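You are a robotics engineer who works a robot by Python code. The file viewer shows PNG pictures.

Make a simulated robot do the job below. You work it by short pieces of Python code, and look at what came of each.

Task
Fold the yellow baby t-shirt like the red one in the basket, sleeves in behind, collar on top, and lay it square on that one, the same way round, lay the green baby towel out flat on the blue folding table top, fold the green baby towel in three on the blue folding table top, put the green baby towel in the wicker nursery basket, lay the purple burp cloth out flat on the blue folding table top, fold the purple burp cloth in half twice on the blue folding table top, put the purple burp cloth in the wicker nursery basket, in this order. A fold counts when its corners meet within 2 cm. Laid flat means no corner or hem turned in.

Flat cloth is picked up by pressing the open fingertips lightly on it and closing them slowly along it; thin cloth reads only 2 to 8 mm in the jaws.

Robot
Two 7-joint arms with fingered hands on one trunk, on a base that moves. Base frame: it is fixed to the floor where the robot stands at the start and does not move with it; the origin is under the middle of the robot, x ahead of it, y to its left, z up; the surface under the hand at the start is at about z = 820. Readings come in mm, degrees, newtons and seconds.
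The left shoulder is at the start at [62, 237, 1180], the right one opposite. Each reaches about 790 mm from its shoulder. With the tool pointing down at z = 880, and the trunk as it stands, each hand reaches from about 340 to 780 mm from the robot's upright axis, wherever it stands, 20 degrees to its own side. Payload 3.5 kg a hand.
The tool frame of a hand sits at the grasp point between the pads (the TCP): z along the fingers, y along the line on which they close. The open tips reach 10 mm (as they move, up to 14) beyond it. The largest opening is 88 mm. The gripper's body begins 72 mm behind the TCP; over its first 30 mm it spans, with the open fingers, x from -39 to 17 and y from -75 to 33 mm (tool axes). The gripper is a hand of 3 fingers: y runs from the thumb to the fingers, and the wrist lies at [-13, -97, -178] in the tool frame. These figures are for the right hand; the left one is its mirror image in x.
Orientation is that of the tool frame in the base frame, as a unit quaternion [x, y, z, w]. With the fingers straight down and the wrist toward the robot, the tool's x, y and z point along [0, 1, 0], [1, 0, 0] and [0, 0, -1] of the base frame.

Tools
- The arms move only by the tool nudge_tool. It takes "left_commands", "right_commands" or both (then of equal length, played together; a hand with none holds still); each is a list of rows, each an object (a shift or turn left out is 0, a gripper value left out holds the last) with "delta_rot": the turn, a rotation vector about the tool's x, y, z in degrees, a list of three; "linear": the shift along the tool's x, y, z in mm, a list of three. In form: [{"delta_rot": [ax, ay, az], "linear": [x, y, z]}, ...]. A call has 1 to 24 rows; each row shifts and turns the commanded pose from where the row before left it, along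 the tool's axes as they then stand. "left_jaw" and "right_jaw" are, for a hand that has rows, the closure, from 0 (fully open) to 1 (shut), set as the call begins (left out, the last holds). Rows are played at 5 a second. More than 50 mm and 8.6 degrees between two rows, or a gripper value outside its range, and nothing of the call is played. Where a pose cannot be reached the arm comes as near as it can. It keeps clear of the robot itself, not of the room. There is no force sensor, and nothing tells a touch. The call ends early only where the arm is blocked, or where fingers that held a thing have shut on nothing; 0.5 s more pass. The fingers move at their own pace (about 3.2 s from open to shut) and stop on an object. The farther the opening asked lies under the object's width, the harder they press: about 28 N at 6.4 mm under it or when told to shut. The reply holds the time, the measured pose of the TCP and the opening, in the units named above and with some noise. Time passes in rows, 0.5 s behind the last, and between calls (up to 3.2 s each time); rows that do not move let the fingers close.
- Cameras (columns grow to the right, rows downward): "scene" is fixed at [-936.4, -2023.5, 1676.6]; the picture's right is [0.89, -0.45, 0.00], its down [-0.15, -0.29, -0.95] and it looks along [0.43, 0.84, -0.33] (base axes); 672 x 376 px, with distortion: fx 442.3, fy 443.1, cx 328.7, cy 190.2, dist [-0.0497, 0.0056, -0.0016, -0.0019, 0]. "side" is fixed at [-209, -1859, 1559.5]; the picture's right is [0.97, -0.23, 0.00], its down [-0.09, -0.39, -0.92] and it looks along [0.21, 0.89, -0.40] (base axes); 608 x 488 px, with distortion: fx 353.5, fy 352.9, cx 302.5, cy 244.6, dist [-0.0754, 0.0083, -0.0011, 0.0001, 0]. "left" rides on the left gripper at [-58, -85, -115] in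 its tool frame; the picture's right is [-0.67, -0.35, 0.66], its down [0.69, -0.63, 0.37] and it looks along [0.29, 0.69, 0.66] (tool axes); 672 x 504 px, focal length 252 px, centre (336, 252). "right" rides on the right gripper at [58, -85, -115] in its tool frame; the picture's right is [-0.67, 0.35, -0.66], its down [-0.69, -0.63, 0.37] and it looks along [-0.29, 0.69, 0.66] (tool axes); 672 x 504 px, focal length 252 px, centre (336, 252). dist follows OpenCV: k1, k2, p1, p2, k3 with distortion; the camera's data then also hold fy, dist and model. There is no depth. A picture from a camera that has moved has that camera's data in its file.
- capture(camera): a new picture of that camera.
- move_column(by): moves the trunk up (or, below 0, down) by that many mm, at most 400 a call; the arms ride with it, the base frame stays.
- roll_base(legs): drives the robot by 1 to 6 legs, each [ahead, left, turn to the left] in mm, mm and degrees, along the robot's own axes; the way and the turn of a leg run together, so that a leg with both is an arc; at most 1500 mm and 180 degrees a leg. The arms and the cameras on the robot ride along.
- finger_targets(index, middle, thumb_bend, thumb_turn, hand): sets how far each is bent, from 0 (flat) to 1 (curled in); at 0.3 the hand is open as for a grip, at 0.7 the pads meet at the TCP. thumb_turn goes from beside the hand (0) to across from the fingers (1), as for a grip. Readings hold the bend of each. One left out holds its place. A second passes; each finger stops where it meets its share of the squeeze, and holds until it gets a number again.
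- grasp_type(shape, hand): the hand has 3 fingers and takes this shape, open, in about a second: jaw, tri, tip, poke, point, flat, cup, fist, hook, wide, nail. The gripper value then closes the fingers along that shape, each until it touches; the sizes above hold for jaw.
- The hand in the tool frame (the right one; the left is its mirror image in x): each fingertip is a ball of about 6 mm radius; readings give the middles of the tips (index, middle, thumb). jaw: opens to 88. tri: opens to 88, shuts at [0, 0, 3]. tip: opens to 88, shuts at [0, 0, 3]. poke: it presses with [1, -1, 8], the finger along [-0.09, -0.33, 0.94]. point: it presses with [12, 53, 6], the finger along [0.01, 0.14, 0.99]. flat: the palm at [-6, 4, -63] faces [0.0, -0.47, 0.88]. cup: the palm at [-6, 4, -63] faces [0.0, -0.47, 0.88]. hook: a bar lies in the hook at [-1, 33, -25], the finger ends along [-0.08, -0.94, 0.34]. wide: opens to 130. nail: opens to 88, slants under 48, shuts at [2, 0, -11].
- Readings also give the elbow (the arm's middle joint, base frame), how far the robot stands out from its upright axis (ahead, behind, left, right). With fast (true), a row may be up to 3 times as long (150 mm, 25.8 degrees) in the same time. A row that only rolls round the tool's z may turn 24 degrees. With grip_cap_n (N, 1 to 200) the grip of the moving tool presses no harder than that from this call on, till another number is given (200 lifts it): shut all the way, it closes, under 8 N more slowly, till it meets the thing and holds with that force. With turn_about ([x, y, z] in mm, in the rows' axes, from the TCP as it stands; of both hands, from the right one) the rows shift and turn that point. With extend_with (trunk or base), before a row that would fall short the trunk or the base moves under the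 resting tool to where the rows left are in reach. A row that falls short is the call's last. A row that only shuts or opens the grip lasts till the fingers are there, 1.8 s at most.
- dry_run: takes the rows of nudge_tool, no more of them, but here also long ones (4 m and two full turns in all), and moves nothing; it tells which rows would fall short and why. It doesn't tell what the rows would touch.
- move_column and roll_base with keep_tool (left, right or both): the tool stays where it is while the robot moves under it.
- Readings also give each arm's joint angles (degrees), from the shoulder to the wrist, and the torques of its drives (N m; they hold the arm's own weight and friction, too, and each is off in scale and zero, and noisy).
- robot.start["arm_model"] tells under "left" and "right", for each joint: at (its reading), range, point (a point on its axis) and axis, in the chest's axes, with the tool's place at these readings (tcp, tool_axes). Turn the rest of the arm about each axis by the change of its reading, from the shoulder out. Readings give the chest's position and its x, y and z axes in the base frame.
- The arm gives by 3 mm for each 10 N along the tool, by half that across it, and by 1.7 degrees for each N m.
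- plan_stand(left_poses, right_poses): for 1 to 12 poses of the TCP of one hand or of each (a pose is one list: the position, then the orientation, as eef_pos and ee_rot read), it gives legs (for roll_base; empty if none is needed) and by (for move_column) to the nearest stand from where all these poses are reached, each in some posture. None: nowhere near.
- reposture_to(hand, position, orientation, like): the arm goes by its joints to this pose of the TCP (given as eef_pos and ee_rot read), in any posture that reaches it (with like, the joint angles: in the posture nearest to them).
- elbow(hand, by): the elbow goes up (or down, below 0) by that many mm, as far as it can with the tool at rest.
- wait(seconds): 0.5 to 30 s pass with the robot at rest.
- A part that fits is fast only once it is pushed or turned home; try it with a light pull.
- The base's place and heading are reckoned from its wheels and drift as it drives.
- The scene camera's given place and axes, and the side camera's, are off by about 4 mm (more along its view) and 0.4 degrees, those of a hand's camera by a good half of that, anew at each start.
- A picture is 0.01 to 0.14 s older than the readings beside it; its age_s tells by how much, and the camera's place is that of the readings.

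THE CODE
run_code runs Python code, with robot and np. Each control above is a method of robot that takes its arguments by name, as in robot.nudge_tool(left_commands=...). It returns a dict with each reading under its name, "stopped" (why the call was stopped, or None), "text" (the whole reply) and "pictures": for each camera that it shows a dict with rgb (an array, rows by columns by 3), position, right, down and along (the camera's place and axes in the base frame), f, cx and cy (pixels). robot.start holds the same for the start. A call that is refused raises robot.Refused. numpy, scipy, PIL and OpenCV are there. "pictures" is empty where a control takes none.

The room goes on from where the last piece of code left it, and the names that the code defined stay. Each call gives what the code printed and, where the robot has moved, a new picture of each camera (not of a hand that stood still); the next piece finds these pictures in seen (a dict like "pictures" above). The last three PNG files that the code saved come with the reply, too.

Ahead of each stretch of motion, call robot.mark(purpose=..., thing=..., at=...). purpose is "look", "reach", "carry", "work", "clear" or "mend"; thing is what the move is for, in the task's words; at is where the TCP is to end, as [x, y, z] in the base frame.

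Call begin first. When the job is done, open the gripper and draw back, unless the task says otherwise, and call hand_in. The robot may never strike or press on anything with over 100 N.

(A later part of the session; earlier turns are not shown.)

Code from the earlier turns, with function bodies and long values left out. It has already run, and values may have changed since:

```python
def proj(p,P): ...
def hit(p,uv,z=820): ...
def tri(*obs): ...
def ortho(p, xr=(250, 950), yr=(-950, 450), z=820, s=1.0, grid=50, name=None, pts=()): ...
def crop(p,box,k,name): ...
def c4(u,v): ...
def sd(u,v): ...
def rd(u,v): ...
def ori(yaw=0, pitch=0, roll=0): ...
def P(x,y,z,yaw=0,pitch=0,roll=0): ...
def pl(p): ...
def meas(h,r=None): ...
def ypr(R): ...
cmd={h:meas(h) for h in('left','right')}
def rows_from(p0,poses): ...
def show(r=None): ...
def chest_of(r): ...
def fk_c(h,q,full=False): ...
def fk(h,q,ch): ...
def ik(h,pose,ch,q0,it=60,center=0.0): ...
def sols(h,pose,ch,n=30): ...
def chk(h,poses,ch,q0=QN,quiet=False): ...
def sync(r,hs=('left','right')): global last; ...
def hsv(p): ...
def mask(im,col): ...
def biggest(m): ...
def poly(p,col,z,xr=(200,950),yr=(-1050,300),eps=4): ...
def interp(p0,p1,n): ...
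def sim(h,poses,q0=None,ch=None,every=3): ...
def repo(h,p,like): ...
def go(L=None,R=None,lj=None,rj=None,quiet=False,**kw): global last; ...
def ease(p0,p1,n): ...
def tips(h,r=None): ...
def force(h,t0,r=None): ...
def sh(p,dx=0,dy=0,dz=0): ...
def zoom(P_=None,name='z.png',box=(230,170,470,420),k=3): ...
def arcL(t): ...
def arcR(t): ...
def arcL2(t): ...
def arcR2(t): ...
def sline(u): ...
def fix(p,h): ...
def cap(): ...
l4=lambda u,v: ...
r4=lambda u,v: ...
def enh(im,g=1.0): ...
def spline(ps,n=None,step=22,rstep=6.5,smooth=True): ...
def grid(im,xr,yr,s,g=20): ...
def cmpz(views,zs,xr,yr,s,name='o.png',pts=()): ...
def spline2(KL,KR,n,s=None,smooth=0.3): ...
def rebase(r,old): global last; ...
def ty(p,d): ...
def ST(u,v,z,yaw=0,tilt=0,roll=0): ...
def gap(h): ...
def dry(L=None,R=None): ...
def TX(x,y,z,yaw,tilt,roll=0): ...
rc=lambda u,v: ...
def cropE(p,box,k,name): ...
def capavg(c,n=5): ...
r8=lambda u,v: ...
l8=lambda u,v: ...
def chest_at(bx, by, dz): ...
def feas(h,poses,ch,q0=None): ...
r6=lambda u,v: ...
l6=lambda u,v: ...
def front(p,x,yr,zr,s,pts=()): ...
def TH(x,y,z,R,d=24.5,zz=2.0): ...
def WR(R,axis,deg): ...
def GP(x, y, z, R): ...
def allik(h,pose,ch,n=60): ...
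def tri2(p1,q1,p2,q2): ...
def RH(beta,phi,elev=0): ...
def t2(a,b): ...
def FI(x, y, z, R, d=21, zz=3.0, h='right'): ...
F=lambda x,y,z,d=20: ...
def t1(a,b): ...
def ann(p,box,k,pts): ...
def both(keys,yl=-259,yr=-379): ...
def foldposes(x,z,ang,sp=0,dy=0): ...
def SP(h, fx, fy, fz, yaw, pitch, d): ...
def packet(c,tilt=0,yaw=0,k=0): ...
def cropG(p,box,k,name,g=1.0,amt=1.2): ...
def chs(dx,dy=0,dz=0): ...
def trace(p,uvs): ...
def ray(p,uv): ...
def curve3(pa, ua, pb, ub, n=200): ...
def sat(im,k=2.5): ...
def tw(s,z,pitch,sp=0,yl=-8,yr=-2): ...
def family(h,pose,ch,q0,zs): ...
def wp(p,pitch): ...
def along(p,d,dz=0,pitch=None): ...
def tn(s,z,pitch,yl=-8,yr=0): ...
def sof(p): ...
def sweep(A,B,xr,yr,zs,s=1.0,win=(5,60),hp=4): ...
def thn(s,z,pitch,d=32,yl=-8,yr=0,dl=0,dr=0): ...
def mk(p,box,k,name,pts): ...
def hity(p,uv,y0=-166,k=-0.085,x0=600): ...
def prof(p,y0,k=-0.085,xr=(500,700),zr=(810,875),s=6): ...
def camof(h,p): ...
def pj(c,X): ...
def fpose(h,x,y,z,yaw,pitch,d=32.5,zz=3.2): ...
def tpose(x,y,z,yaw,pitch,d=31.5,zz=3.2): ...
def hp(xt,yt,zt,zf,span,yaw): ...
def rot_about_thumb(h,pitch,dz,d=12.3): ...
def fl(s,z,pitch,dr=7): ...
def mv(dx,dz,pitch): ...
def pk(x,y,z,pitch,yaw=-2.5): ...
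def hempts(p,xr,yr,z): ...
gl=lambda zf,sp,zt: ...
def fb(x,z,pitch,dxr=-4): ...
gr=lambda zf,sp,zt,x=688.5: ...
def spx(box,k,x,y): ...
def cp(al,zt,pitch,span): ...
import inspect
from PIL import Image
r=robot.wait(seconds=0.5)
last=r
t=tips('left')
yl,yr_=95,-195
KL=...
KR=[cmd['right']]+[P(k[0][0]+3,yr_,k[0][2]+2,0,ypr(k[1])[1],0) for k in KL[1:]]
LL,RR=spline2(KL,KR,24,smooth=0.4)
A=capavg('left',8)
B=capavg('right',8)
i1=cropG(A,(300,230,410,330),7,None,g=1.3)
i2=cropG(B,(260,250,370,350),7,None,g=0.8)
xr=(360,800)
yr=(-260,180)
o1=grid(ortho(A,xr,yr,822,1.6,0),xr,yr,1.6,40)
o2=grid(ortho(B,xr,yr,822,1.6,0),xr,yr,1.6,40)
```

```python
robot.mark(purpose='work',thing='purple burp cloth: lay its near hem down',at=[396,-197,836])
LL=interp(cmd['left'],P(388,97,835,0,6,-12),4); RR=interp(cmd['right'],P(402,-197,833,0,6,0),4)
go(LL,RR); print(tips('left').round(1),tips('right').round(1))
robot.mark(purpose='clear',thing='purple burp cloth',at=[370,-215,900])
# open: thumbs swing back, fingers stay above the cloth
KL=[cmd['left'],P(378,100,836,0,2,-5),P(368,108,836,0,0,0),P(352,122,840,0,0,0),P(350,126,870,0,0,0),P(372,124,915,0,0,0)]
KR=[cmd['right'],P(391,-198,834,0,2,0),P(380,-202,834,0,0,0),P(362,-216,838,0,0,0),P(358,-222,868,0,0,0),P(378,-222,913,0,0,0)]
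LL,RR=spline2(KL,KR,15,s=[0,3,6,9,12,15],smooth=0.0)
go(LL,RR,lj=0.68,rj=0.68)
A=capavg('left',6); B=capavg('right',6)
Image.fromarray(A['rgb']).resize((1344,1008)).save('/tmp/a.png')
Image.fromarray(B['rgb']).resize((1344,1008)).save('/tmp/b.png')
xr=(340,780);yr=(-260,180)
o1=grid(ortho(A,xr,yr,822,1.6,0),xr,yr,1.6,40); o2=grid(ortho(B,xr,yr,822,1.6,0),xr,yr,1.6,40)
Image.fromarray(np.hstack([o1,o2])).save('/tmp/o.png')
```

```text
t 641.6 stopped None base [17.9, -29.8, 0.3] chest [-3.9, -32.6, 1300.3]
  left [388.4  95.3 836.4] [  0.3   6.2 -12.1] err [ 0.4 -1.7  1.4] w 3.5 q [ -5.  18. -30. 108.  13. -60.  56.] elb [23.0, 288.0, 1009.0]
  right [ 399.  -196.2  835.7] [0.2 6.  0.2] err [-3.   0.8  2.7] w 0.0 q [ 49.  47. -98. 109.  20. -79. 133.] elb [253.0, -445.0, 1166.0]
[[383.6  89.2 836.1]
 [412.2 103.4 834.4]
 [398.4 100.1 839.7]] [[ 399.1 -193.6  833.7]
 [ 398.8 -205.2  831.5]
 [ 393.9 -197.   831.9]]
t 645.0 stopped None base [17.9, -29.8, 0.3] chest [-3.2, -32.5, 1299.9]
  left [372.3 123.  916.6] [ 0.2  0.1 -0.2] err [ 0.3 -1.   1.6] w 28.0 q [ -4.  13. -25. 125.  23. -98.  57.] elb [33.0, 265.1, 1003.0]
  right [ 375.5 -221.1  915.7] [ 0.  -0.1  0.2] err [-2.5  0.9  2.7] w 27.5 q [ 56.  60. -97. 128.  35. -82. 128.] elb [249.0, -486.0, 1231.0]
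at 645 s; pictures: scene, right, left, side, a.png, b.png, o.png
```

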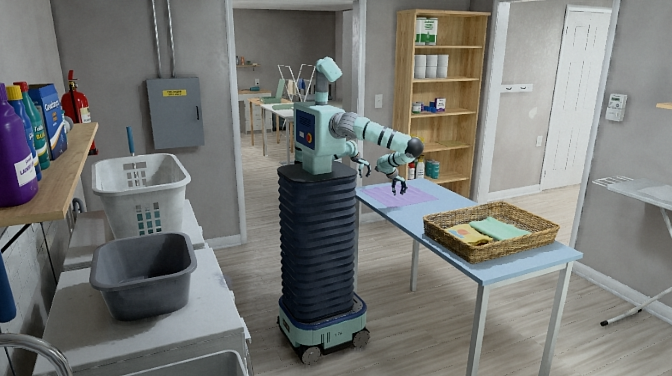

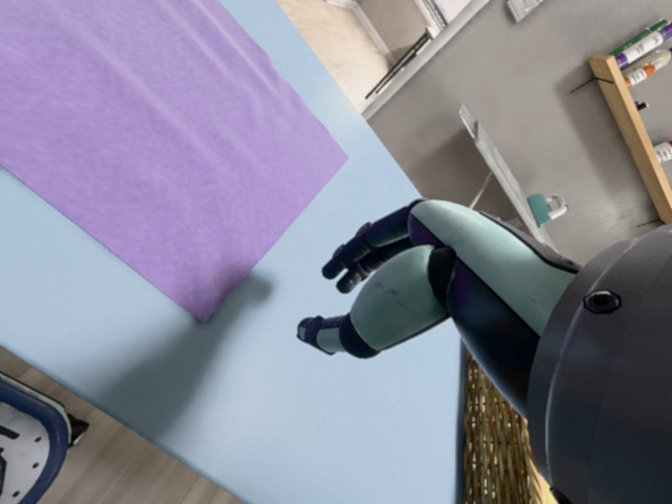

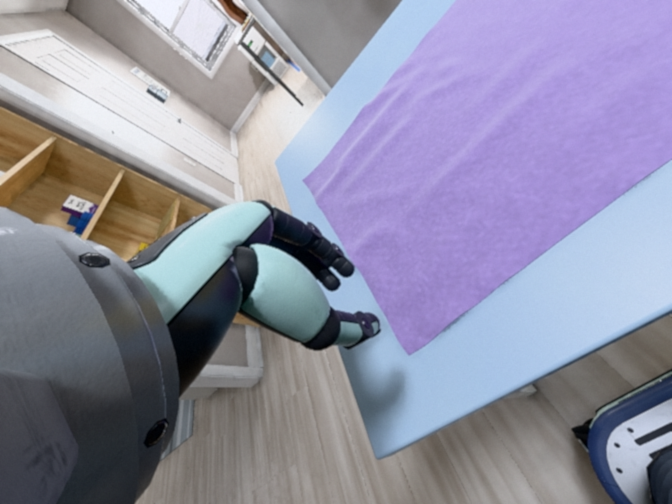

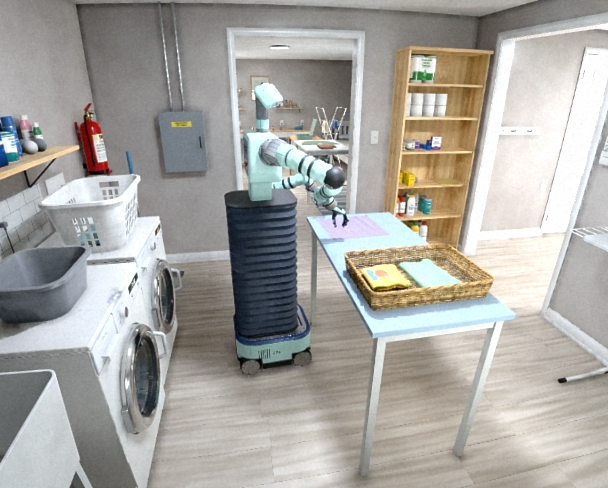

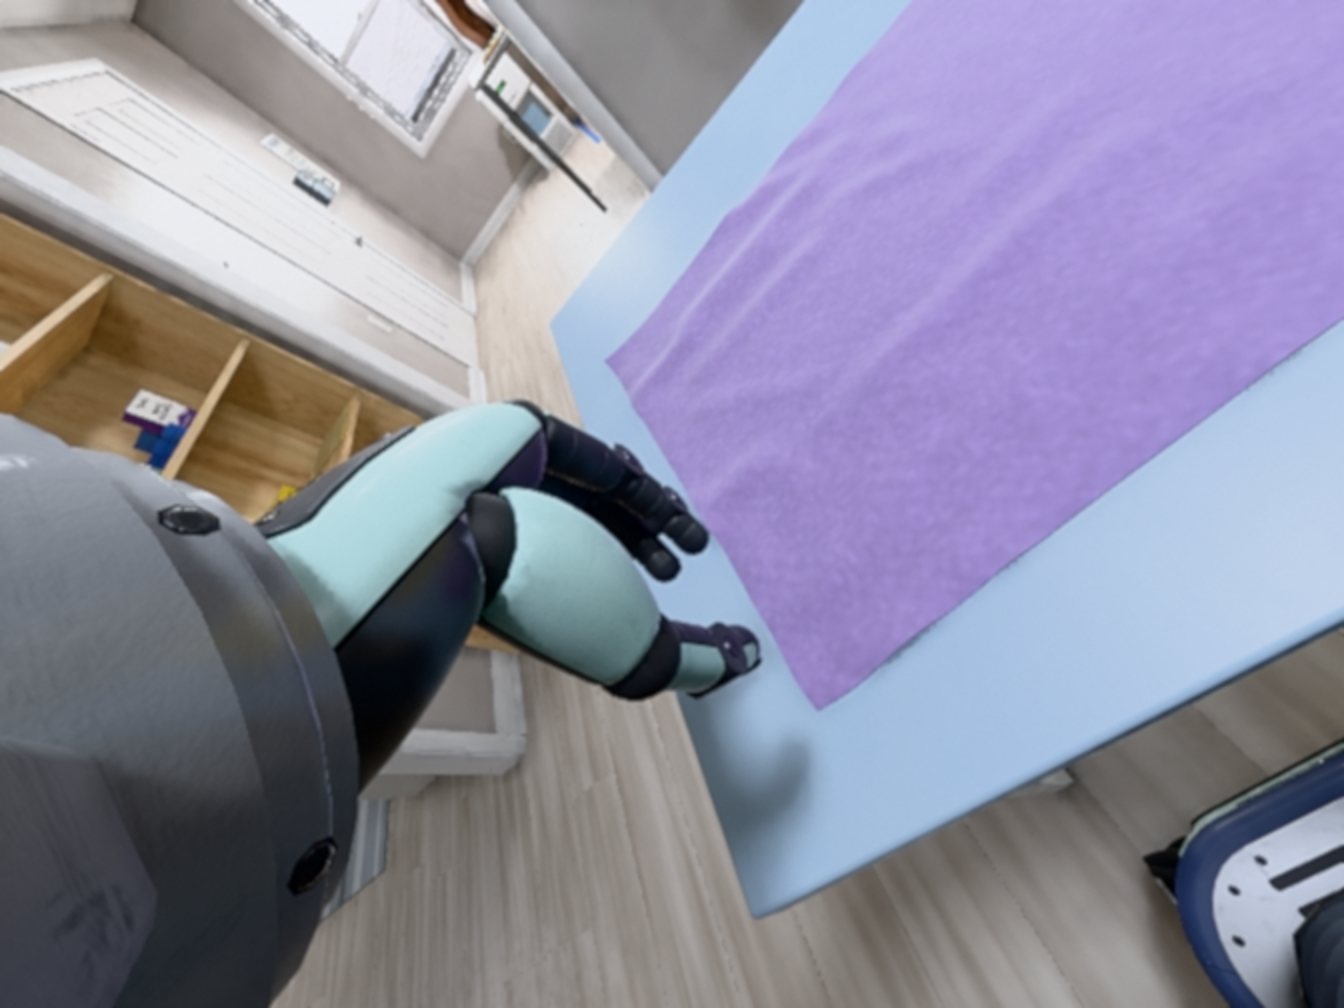

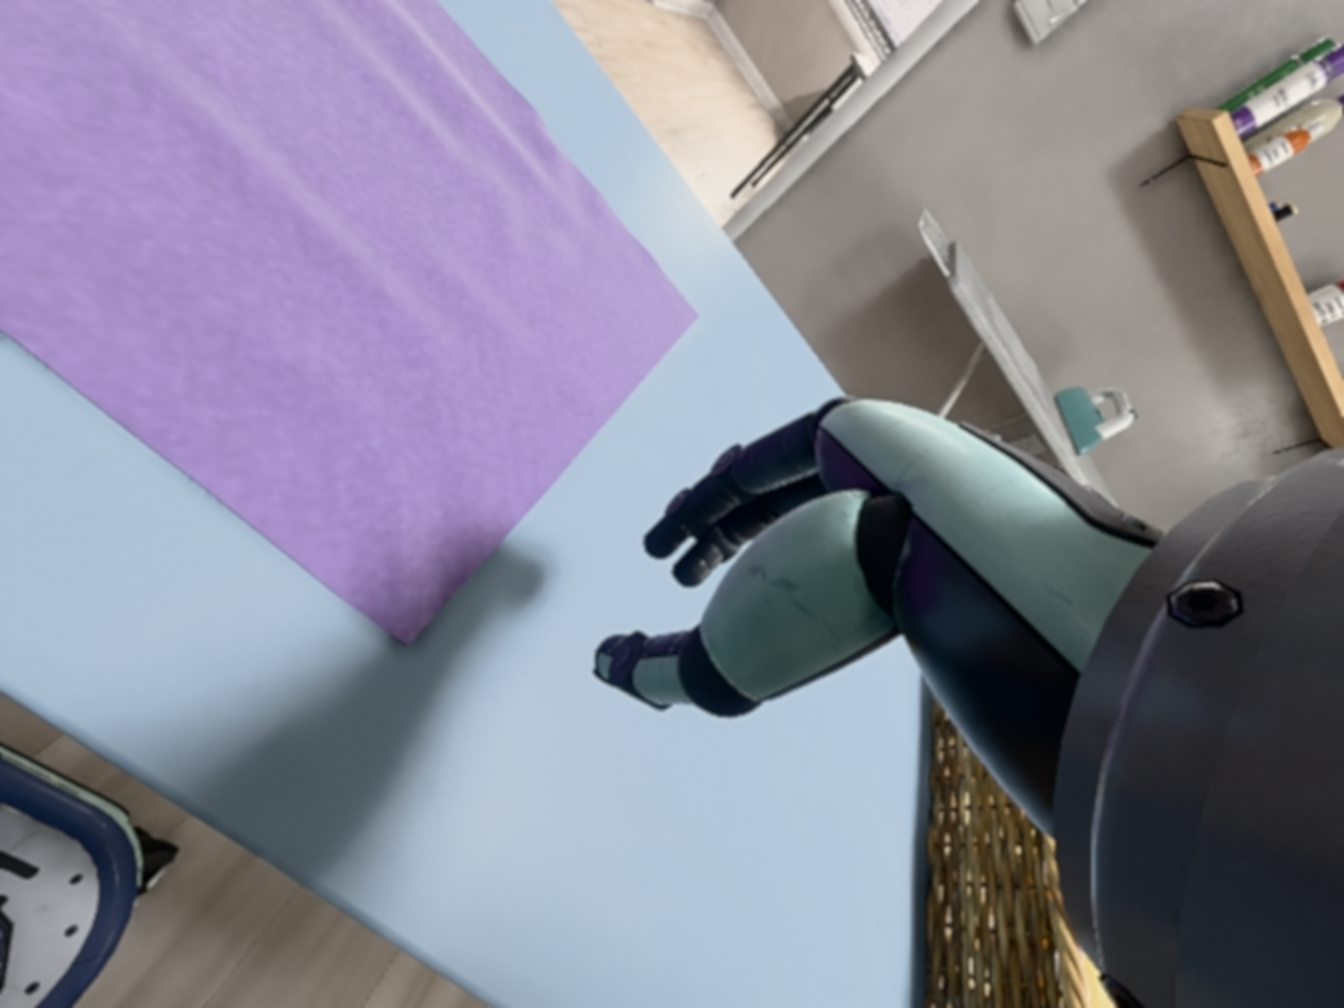

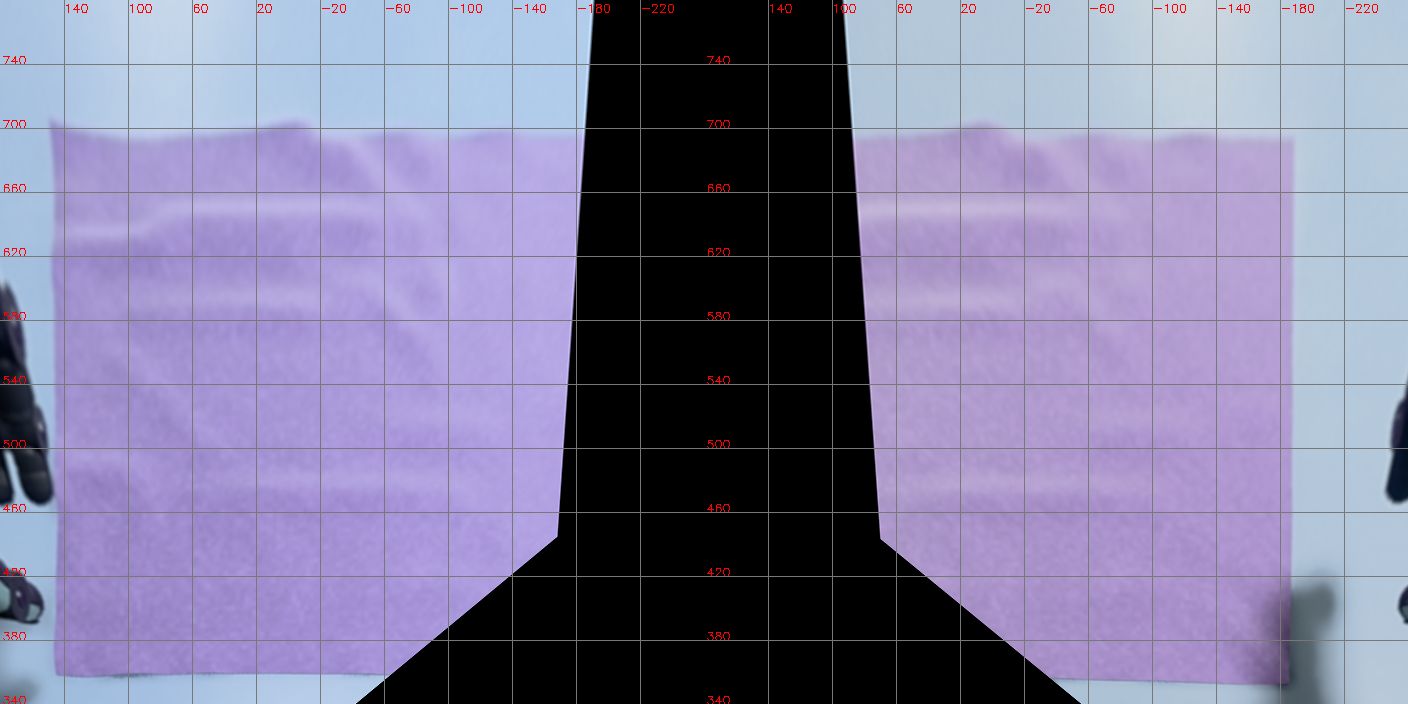

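```python
import linecache
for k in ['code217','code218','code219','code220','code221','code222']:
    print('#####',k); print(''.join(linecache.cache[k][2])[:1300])
A=capavg('left',8); B=capavg('right',8)
i1=cropG(A,(280,150,350,220),7,None); i2=cropG(A,(380,315,450,385),7,None); i3=cropG(B,(305,125,375,195),7,None); i4=cropG(B,(170,280,240,350),7,None)
Image.fromarray(np.vstack([np.hstack([i1,i3]),np.hstack([i2,i4])])).save('/tmp/a.png')
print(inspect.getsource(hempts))
```

```text
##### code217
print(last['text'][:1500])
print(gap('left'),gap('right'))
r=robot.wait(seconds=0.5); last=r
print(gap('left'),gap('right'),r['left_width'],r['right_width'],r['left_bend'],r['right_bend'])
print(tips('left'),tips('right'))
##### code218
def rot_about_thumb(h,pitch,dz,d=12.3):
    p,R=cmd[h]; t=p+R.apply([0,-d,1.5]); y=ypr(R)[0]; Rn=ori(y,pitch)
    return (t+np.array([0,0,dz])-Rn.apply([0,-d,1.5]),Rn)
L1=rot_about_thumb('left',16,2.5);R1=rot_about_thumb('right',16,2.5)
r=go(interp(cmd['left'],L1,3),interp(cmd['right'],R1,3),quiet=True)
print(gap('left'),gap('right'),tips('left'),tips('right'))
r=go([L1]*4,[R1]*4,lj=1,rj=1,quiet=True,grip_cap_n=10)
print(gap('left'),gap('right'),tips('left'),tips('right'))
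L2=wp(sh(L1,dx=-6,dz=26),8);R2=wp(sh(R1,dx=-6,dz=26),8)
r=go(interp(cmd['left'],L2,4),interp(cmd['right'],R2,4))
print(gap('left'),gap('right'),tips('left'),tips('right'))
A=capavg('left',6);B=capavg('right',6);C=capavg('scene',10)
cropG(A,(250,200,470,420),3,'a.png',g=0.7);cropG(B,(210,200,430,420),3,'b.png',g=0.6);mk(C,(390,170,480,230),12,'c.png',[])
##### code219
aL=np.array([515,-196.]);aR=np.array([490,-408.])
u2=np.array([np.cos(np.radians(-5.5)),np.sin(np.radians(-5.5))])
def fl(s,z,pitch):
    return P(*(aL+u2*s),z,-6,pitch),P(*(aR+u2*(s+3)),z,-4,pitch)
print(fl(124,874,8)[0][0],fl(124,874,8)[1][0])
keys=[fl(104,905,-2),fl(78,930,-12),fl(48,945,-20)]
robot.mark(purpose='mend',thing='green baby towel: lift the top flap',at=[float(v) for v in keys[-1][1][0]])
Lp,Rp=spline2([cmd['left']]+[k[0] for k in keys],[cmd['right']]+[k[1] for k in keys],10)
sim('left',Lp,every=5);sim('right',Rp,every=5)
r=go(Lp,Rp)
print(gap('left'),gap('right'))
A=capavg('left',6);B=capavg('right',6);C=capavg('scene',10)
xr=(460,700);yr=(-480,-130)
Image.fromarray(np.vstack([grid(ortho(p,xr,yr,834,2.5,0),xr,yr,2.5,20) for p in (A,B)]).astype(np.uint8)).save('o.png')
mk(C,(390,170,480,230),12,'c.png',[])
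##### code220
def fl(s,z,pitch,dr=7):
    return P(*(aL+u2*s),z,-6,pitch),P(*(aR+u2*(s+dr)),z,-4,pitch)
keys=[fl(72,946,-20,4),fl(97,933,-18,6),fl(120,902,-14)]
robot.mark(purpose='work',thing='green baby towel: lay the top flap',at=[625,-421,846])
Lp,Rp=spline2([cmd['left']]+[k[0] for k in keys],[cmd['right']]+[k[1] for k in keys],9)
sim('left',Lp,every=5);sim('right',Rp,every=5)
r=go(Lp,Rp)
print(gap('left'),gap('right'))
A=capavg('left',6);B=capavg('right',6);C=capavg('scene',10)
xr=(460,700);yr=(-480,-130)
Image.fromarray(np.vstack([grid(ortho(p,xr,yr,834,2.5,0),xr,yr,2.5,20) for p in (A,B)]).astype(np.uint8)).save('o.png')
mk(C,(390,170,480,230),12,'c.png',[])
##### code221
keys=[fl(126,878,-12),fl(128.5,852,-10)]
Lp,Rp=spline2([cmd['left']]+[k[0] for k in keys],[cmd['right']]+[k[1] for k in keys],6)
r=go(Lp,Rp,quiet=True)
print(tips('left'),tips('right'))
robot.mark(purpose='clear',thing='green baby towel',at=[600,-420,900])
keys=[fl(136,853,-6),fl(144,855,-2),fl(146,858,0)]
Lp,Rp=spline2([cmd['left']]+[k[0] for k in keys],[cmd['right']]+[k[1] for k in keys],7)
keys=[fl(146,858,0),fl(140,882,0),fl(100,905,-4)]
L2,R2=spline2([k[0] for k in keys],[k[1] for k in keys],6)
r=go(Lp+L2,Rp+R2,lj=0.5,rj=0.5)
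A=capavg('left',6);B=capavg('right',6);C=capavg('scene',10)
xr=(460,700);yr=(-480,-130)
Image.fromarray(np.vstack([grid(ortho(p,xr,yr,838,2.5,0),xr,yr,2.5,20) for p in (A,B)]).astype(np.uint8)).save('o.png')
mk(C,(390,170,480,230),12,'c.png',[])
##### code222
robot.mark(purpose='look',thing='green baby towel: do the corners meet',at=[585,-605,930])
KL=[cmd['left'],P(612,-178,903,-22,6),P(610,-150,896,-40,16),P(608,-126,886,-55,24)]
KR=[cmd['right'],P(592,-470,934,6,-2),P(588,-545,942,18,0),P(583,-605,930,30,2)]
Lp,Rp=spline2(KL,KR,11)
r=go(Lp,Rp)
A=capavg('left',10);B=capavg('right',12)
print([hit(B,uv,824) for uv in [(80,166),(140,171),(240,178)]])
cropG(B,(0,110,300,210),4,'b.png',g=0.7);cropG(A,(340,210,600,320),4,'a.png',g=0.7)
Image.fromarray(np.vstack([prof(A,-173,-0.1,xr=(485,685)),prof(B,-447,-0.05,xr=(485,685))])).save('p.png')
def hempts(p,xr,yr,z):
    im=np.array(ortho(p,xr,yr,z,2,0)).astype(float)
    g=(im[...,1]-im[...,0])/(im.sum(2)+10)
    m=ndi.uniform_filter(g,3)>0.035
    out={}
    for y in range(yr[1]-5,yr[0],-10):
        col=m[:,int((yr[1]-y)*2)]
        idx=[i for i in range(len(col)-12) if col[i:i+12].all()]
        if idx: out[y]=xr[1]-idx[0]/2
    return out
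at 645 s; pictures: a.png
```

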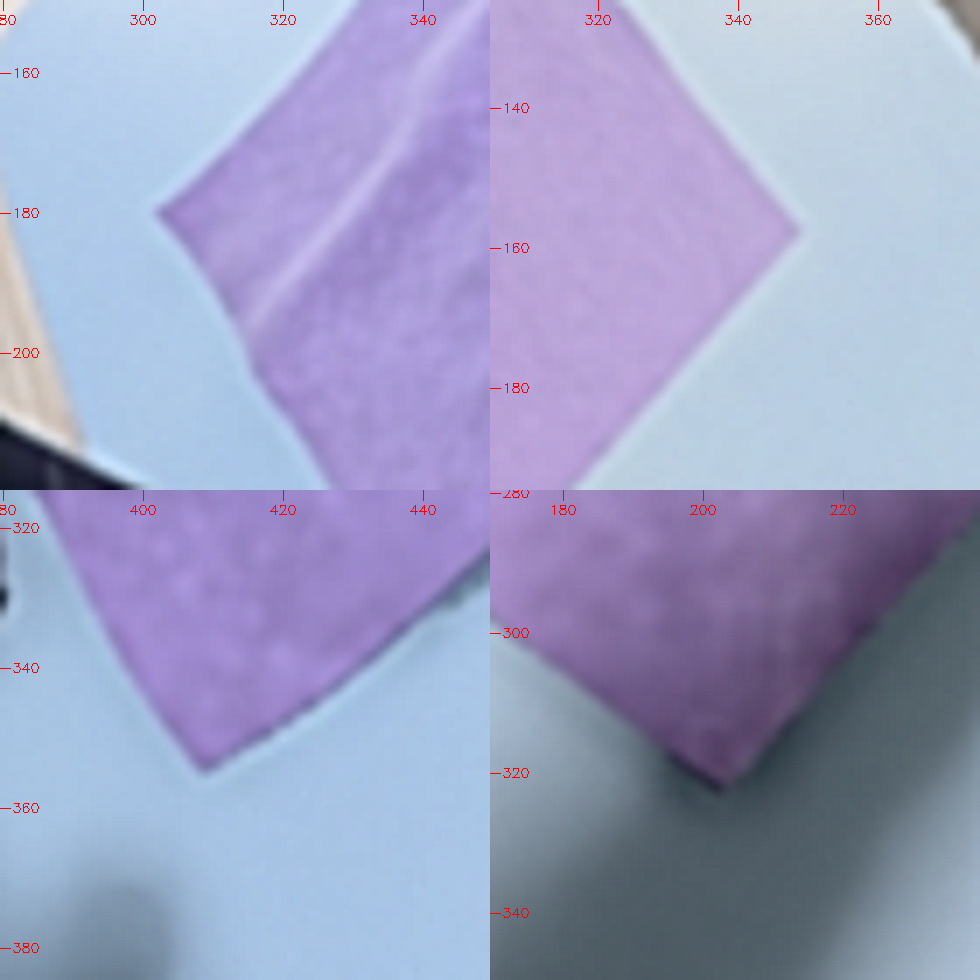

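```python
FL=hit(A,(301.7,180),827); NL=hit(A,(408.7,355.3),822); FR=hit(B,(349,157.5),822); NR=hit(B,(203,322),823)
print(FL,NL,FR,NR)
ch0=chest_of(last); print(ch0)
```

```text
[694.4 147.3 827. ] [358.1 144.9 822. ] [ 693.  -188.4  822. ] [ 352.6 -184.9  823. ]
(array([  -3.2,  -32.5, 1299.9]), array([[ 1., -0.,  0.],
       [ 0.,  1., -0.],
       [-0.,  0.,  1.]]))
at 645 s; pictures: none, as the robot has not moved
```

```python
def path(keys,n=6):
    out=[]
    for a,b in zip(keys[:-1],keys[1:]): out+=interp(a,b,n)
    return out
for dz in (-100,-160):
    ch=(ch0[0]+[0,0,dz],ch0[1]); print('=== dz',dz)
    KL=[sh(cmd['left'],dz=dz+100),P(640,132,900,0,4),P(682,132,829,0,0),P(600,132,960,0,5),P(450,131,930,0,10),P(368,131,836,0,10),P(420,135,900,-40,0),P(510,135,829,-90,0),P(510,-20,960,-85,0),P(510,-172,840,-80,0)]
    KR=[sh(cmd['right'],dz=dz+100),P(640,-174,900,0,4),P(682,-174,829,0,0),P(600,-173,960,0,5),P(450,-172,930,0,10),P(364,-171,836,0,10),P(380,-40,920,45,0),P(372,135,829,90,0),P(372,-20,960,90,5),P(368,-172,840,90,10)]
    sim('left',path(KL),ch=ch,every=6); sim('right',path(KR),ch=ch,every=6)
```

```text
=== dz -100
   left [640. 132. 900.] [0. 4. 0.] q [ 43.  12. -12.  73.  32. -84.  46.] e 0 a 0 elb [ 268.  236. 1000.]
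   left [682. 132. 829.] [ 0. -0.  0.] q [ 56.  10. -17.  37.  30. -60.  36.] e 0 a 0 elb [ 308.  207. 1051.]
   left [600. 132. 960.] [0. 5. 0.] q [  40.   11.   -9.   91.   38. -103.   52.] e 0 a 0 elb [255. 236. 987.]
   left [450. 131. 930.] [ 0. 10.  0.] q [  12.   10.  -16.  127.   31. -110.   57.] e 0 a 0 elb [122. 249. 913.]
   left [368. 131. 836.] [ 0. 10.  0.] q [ -7.  19. -29. 130.  13. -87.  59.] e 0 a 0 elb [ 12. 295. 910.]
   left [420. 135. 900.] [-40.  -0.   0.] q [ 17.  36. -21. 121.  72. -95.  31.] e 0 a 0 elb [146. 374. 970.]
   left [510. 135. 829.] [-90.  -0.   0.] q [ 39.  29. -26.  69. 105. -97. -41.] e 0 a 0 elb [ 249.  318. 1009.]
   left [510. -20. 960.] [-85.  -0.   0.] q [ 55.  21. -34.  80. 101. -97.  -8.] e 0 a 0 elb [ 306.  258. 1056.]
   left [ 510. -172.  840.] [-80.  -0.   0.] q [ 59.  -6. -39.  42.  78. -69. -24.] e 0 a 0 elb [ 291.  114. 1052.]
   right [ 640. -174.  900.] [0. 4. 0.] q [ 77.  40. -89.  74.  62. -56.  87.] e 0 a 0 elb [ 335. -371. 1173.]
   right [ 682. -174.  829.] [ 0. -0.  0.] q [ 72.  22. -87.  37.  75. -43.  59.] e 0 a 0 elb [ 341. -288. 1119.]
   right [ 600. -173.  960.] [0. 5. 0.] q [ 83.  49. -89.  92.  65. -65.  97.] e 0 a 0 elb [ 324. -404. 1219.]
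   right [ 450. -172.  930.] [ 0. 10.  0.] q [ 75.  57. -93. 128.  50. -91. 132.] e 0 a 0 elb [ 294. -450. 1196.]
   right [ 364. -171.  836.] [ 0. 10.  0.] q [  59.   50. -102.  131.   33. -104.  146.] e 0 a 0 elb [ 277. -444. 1109.]
   right [380. -40. 920.] [45. -0.  0.] q [  89.   43. -103.  124.   50.  -56.   96.] e 0 a 0 elb [ 339. -369. 1236.]
   right [372. 135. 829.] [90. -0.  0.] q [ 108.   -6. -135.   76.   65.   13.   48.] e 0 a 0 elb [ 316. -113. 1241.]
   right [372. -20. 960.] [90.  5.  0.] q [ 119.   34. -133.  114.   60.   13.   34.] e 0 a 0 elb [ 323. -289. 1361.]
   right [ 368. -172.  840.] [90. 10.  0.] q [  94.   51. -140.  107.   43.   26.   13.] e 0 a 0 elb [ 318. -410. 1256.]
=== dz -160
   left [640. 132. 900.] [0. 4. 0.] q [ 47.  11.  -8.  78.  36. -96.  48.] e 0 a 0 elb [282. 229. 955.]
   left [682. 132. 829.] [ 0. -0.  0.] q [ 55.  11. -12.  49.  33. -75.  39.] e 0 a 0 elb [307. 216. 990.]
   left [600. 132. 960.] [0. 5. 0.] q [  46.    8.   -3.   93.   42. -116.   54.] e 0 a 0 elb [277. 219. 949.]
   left [450. 131. 930.] [ 0. 10.  0.] q [  20.    3.  -10.  131.   40. -128.   59.] e 0 a 0 elb [159. 211. 863.]
   left [368. 131. 836.] [ 0. 10.  0.] q [  -3.   15.  -25.  138.   23. -104.   60.] e 0 a 0 elb [ 36. 278. 845.]
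   left [420. 135. 900.] [-40.  -0.   0.] q [  21.   26.   -9.  126.   83. -120.   40.] e 0 a 0 elb [169. 329. 895.]
   left [510. 135. 829.] [-90.  -0.   0.] q [  38.   21.   -9.   76.  104. -120.  -26.] e 0 a 0 elb [250. 290. 936.]
   left [510. -20. 960.] [-85.  -0.   0.] q [  56.   13.  -19.   81.  102. -118.    3.] e 0 a 0 elb [310. 221. 995.]
   left [ 510. -172.  840.] [-80.  -0.   0.] q [ 58.  -9. -25.  53.  70. -86. -15.] e 0 a 0 elb [286. 108. 987.]
   right [ 640. -174.  900.] [0. 4. 0.] q [ 81.  44. -86.  79.  70. -62.  86.] e 0 a 0 elb [ 334. -382. 1146.]
   right [ 682. -174.  829.] [ 0. -0.  0.] q [ 77.  30. -86.  50.  76. -51.  65.] e 0 a 0 elb [ 346. -320. 1096.]
   right [ 600. -173.  960.] [0. 5. 0.] q [ 87.  52. -86.  94.  74. -71.  94.] e 0 a 0 elb [ 319. -410. 1188.]
   right [ 450. -172.  930.] [ 0. 10.  0.] q [ 83.  62. -90. 133.  61. -92. 130.] e 0 a 0 elb [ 290. -455. 1180.]
   right [ 364. -171.  836.] [ 0. 10.  0.] q [  67.   54. -100.  140.   45. -109.  148.] e 0 a 0 elb [ 289. -448. 1095.]
   right [380. -40. 920.] [45. -0.  0.] q [ 94.  48. -96. 128.  64. -59.  90.] e 0 a 0 elb [ 330. -383. 1207.]
   right [372. 135. 829.] [90. -0.  0.] q [  94.   12. -104.   85.  102.  -26.    5.] e 0 a 0 elb [ 352. -208. 1151.]
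   right [372. -20. 960.] [90.  5.  0.] q [ 98.  51. -96. 117. 116. -31.  -8.] e 0 a 0 elb [ 320. -392. 1232.]
   right [ 368. -172.  840.] [90. 10.  0.] q [ 63.  71. -87. 115. 130. -34. -54.] e 0 a 0 elb [ 235. -509. 1129.]
at 645 s; pictures: none, as the robot has not moved
```

```python
robot.mark(purpose='reach',thing='purple burp cloth: its two far corners',at=[682,-174,829])
KL=[cmd['left'],P(520,128,975,0,2),P(672,132,985,0,2)]
KR=[cmd['right'],P(520,-195,975,0,2),P(672,-174,985,0,2)]
LL,RR=spline2(KL,KR,11,smooth=0.5)
go(LL,RR,quiet=True)
r=robot.move_column(by=-120); last=r; sync(r); show(); print(r['stopped'])
A=capavg('left',8); B=capavg('right',8)
print(tips('left').round(1),tips('right').round(1))
xr=(620,740)
o1=grid(ortho(A,xr,(30,170),822,5,0),xr,(30,170),5,10); o2=grid(ortho(B,xr,(-210,-70),822,5,0),xr,(-210,-70),5,10)
Image.fromarray(np.hstack([o1,o2])).save('/tmp/o.png')
```

```text
t 649.7 stopped None base [18.0, -29.8, 0.3] chest [25.8, -32.3, 1177.7]
  left [671.1 131.5 868.5] [ 0.2  1.9 -0. ] err [0. 0. 0.] w 28.0 q [ 48.   6.  -1.  71.  27. -87.  39.] elb [294.0, 205.0, 970.0]
  right [ 669.4 -174.1  868.3] [-0.2  1.8 -0.2] err [0. 0. 0.] w 27.5 q [ 62.  34. -52.  72.  55. -75.  72.] elb [339.0, -366.0, 1058.0]
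None
[[691.8 127.  865.9]
 [690.8 140.3 866.4]
 [649.9 131.7 865.4]] [[ 689.2 -169.3  866.1]
 [ 689.5 -183.7  865.9]
 [ 648.  -173.5  864.2]]
at 650 s; pictures: scene, right, left, side, o.png
```

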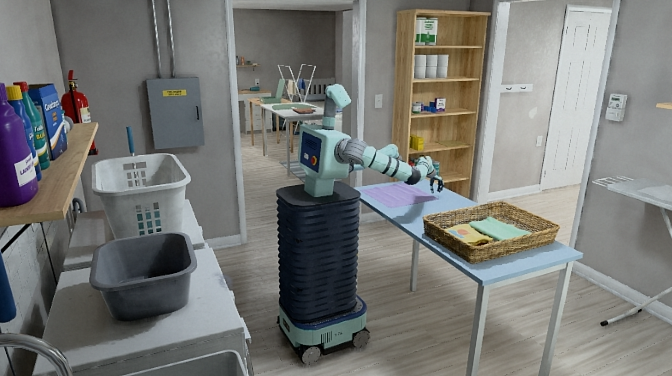

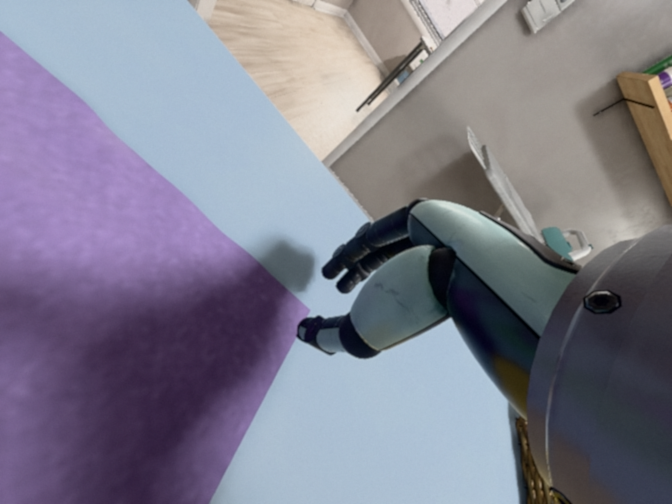

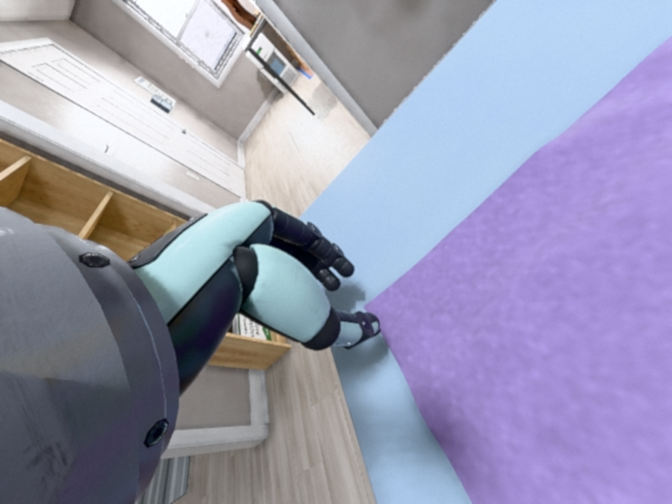

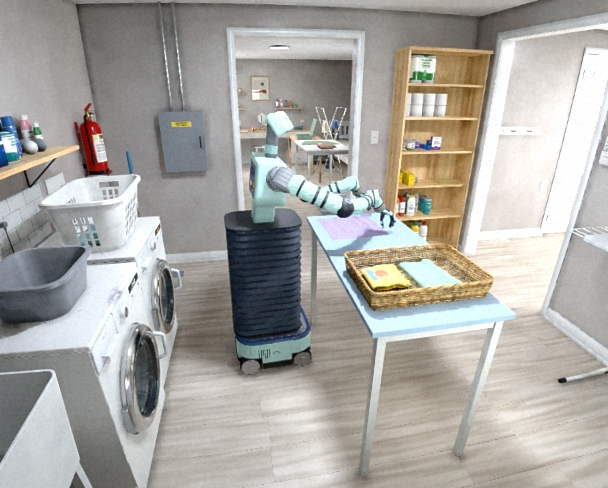

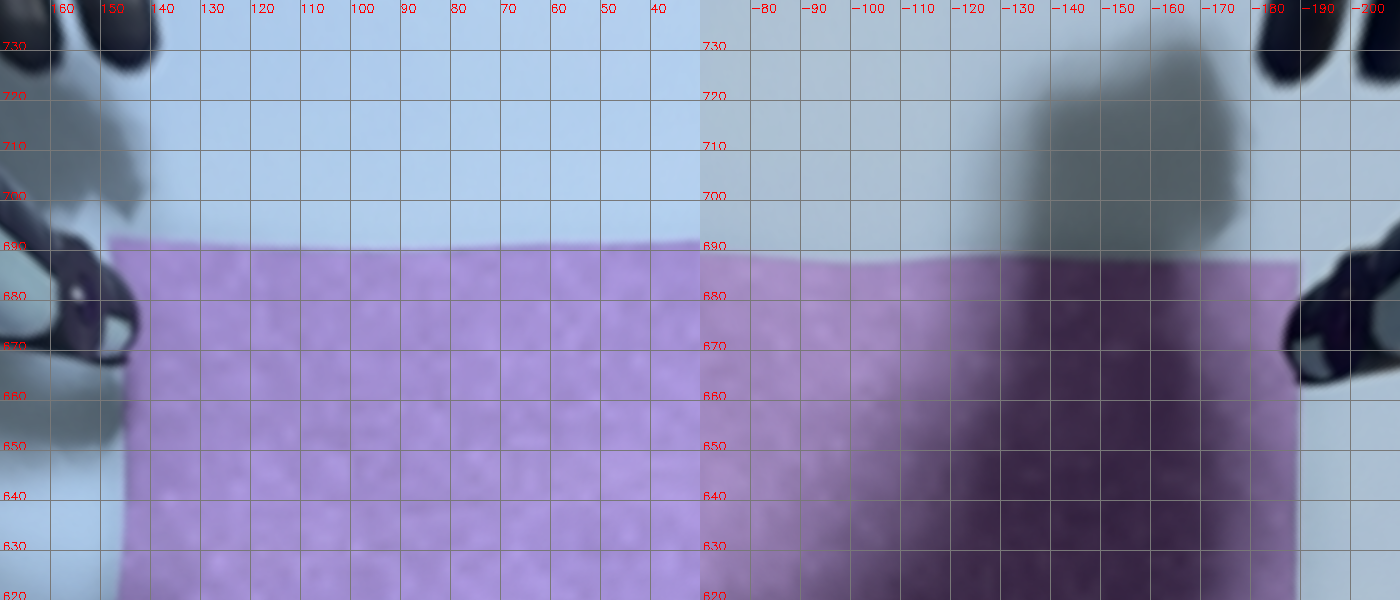

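```python
xL,yL,xR,yR=657,130,656,-174
gl=lambda zf,sp,zt=827.0: hp(xL,yL,zt,zf,sp,0)
gr=lambda zf,sp,zt=827.0: hp(xR,yR,zt,zf,sp,0)
La=spline([cmd['left'],gl(840,41.5,841),gl(826.3,41.5,827.8)],6);Ra=spline([cmd['right'],gr(840,41.5,841),gr(826.3,41.5,827.8)],6)
go(La,Ra)
print(tips('left').round(1),tips('right').round(1))
A=capavg('left',6); B=capavg('right',6)
i1=cropG(A,(300,230,420,350),6,None,g=0.8); i2=cropG(B,(250,230,370,350),6,None,g=0.6)
Image.fromarray(np.hstack([i1,i2])).save('/tmp/a.png')
```

```text
t 651.4 stopped None base [17.9, -29.8, 0.3] chest [23.9, -32.1, 1178.7]
  left [678.3 130.7 830.3] [ 0.2 -0.8  0.2] err [0.5 0.7 0.6] w 28.0 q [ 51.  13. -14.  60.  33. -78.  44.] elb [308.0, 229.0, 989.0]
  right [ 676.5 -172.8  830.3] [ 0.2 -0.8  0.3] err [-0.3  1.2  0.6] w 27.5 q [ 63.  29. -54.  61.  55. -68.  66.] elb [342.0, -343.0, 1051.0]
[[698.9 126.2 826.7]
 [697.8 139.5 827.2]
 [657.  130.9 828.2]] [[ 696.1 -167.8  827.2]
 [ 696.5 -182.2  826.9]
 [ 656.3 -173.6  827.6]]
at 651 s; pictures: scene, right, left, side, a.png
```

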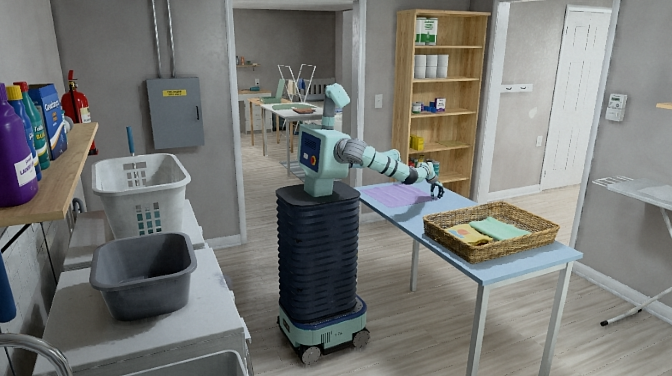

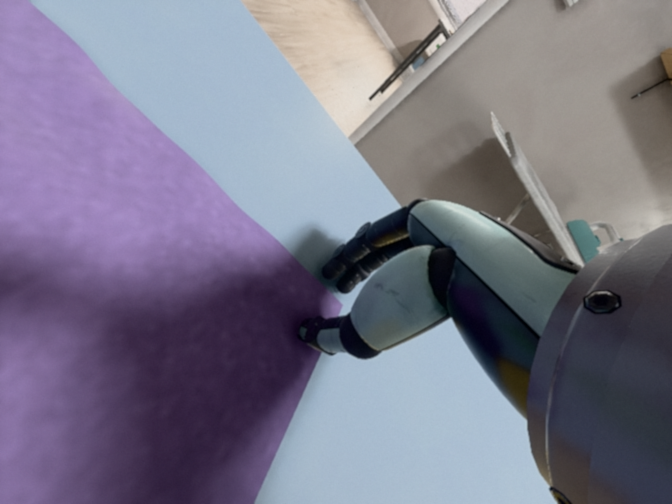

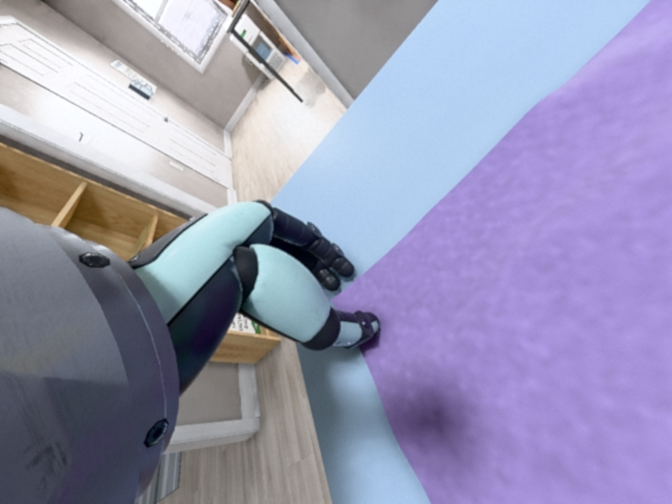

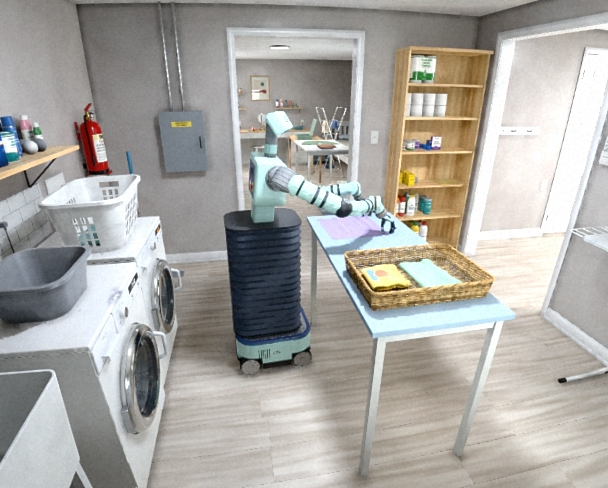

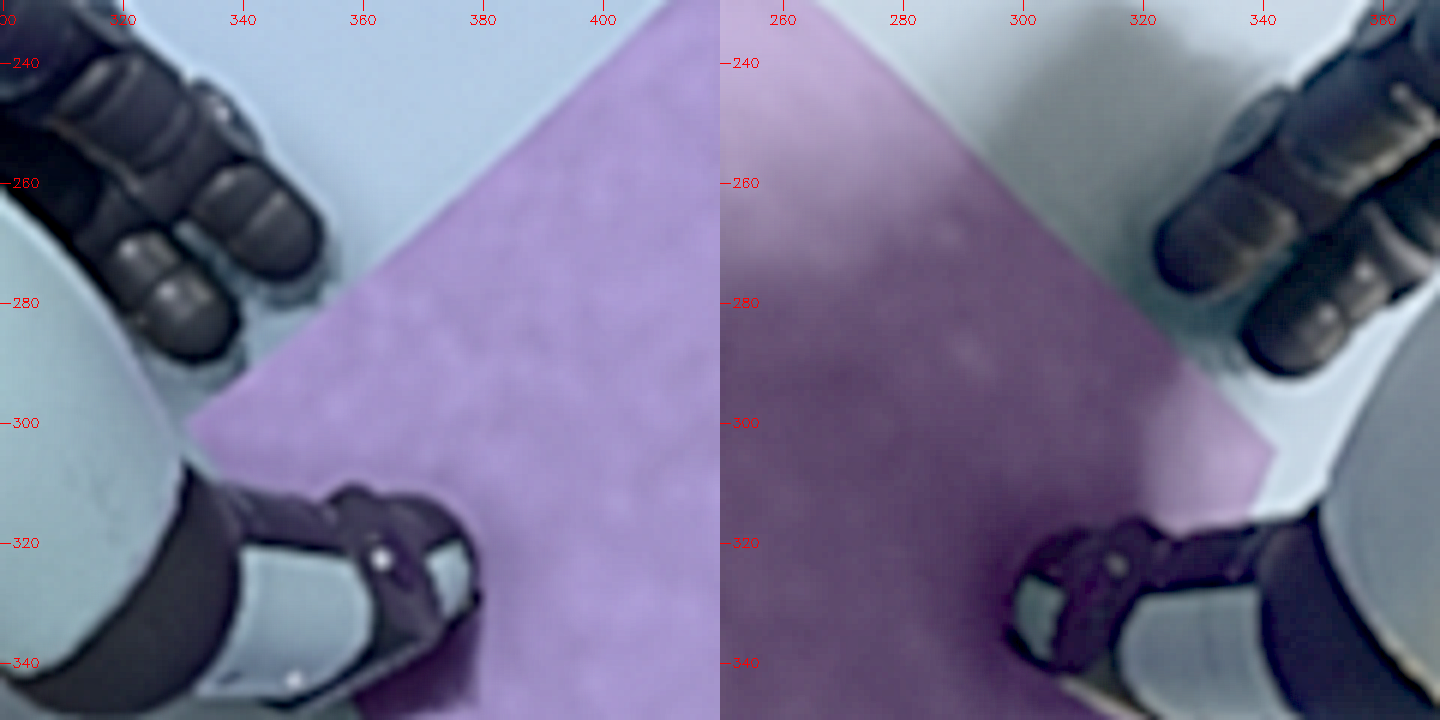

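```python
tl=lambda sp,pit,zt=826.0: tpose(xL,yL-0.5,zt,0,pit,sp/2,2.2)
tr=lambda sp,pit,zt=826.2: tpose(xR,yR-0.8,zt,0,pit,sp/2,2.2)
go([tl(41.5,-1,826.6),tl(41.5,-1)],[tr(41.5,-1.5,826.6),tr(41.5,-1.8)],quiet=True)
print(tips('left').round(1),tips('right').round(1))
go([tl(37,-1),tl(32,-1),tl(27,-0.5),tl(25,0)],[tr(37,-1.8),tr(32,-1.8),tr(27,-1.3),tr(25,-1)],lj=0.855,rj=0.855,grip_cap_n=12)
print(gap('left'),gap('right'),tips('left').round(1),tips('right').round(1))
A=capavg('left',6); B=capavg('right',6)
i1=cropG(A,(300,230,420,350),6,None,g=0.9); i2=cropG(B,(250,230,370,350),6,None,g=0.6)
Image.fromarray(np.hstack([i1,i2])).save('/tmp/a.png')
```

```text
[[698.6 125.7 826.5]
 [697.5 139.  827. ]
 [658.2 130.  828.1]] [[ 695.4 -167.6  827.4]
 [ 696.1 -182.3  827.4]
 [ 656.  -173.2  827.7]]
t 653.5 stopped None base [17.9, -29.8, 0.3] chest [24.8, -32.1, 1178.4]
  left [671.  130.  827.9] [0.2 0.1 0.2] err [ 1.5  0.5 -0.3] w 13.0 q [ 49.  13. -14.  64.  32. -79.  45.] elb [300.0, 233.0, 979.0]
  right [ 669.6 -173.4  828.3] [ 0.2 -0.8  0.3] err [1.1 1.4 0.1] w 13.0 q [ 62.  30. -54.  64.  54. -69.  67.] elb [338.0, -350.0, 1047.0]
11.2 13.3 [[678.2 127.  827.2]
 [678.8 139.1 826.8]
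 [667.3 130.3 829.5]] [[ 676.7 -169.3  826.4]
 [ 678.3 -182.6  826.6]
 [ 664.2 -173.2  829.1]]
at 653 s; pictures: scene, right, left, side, a.png
```

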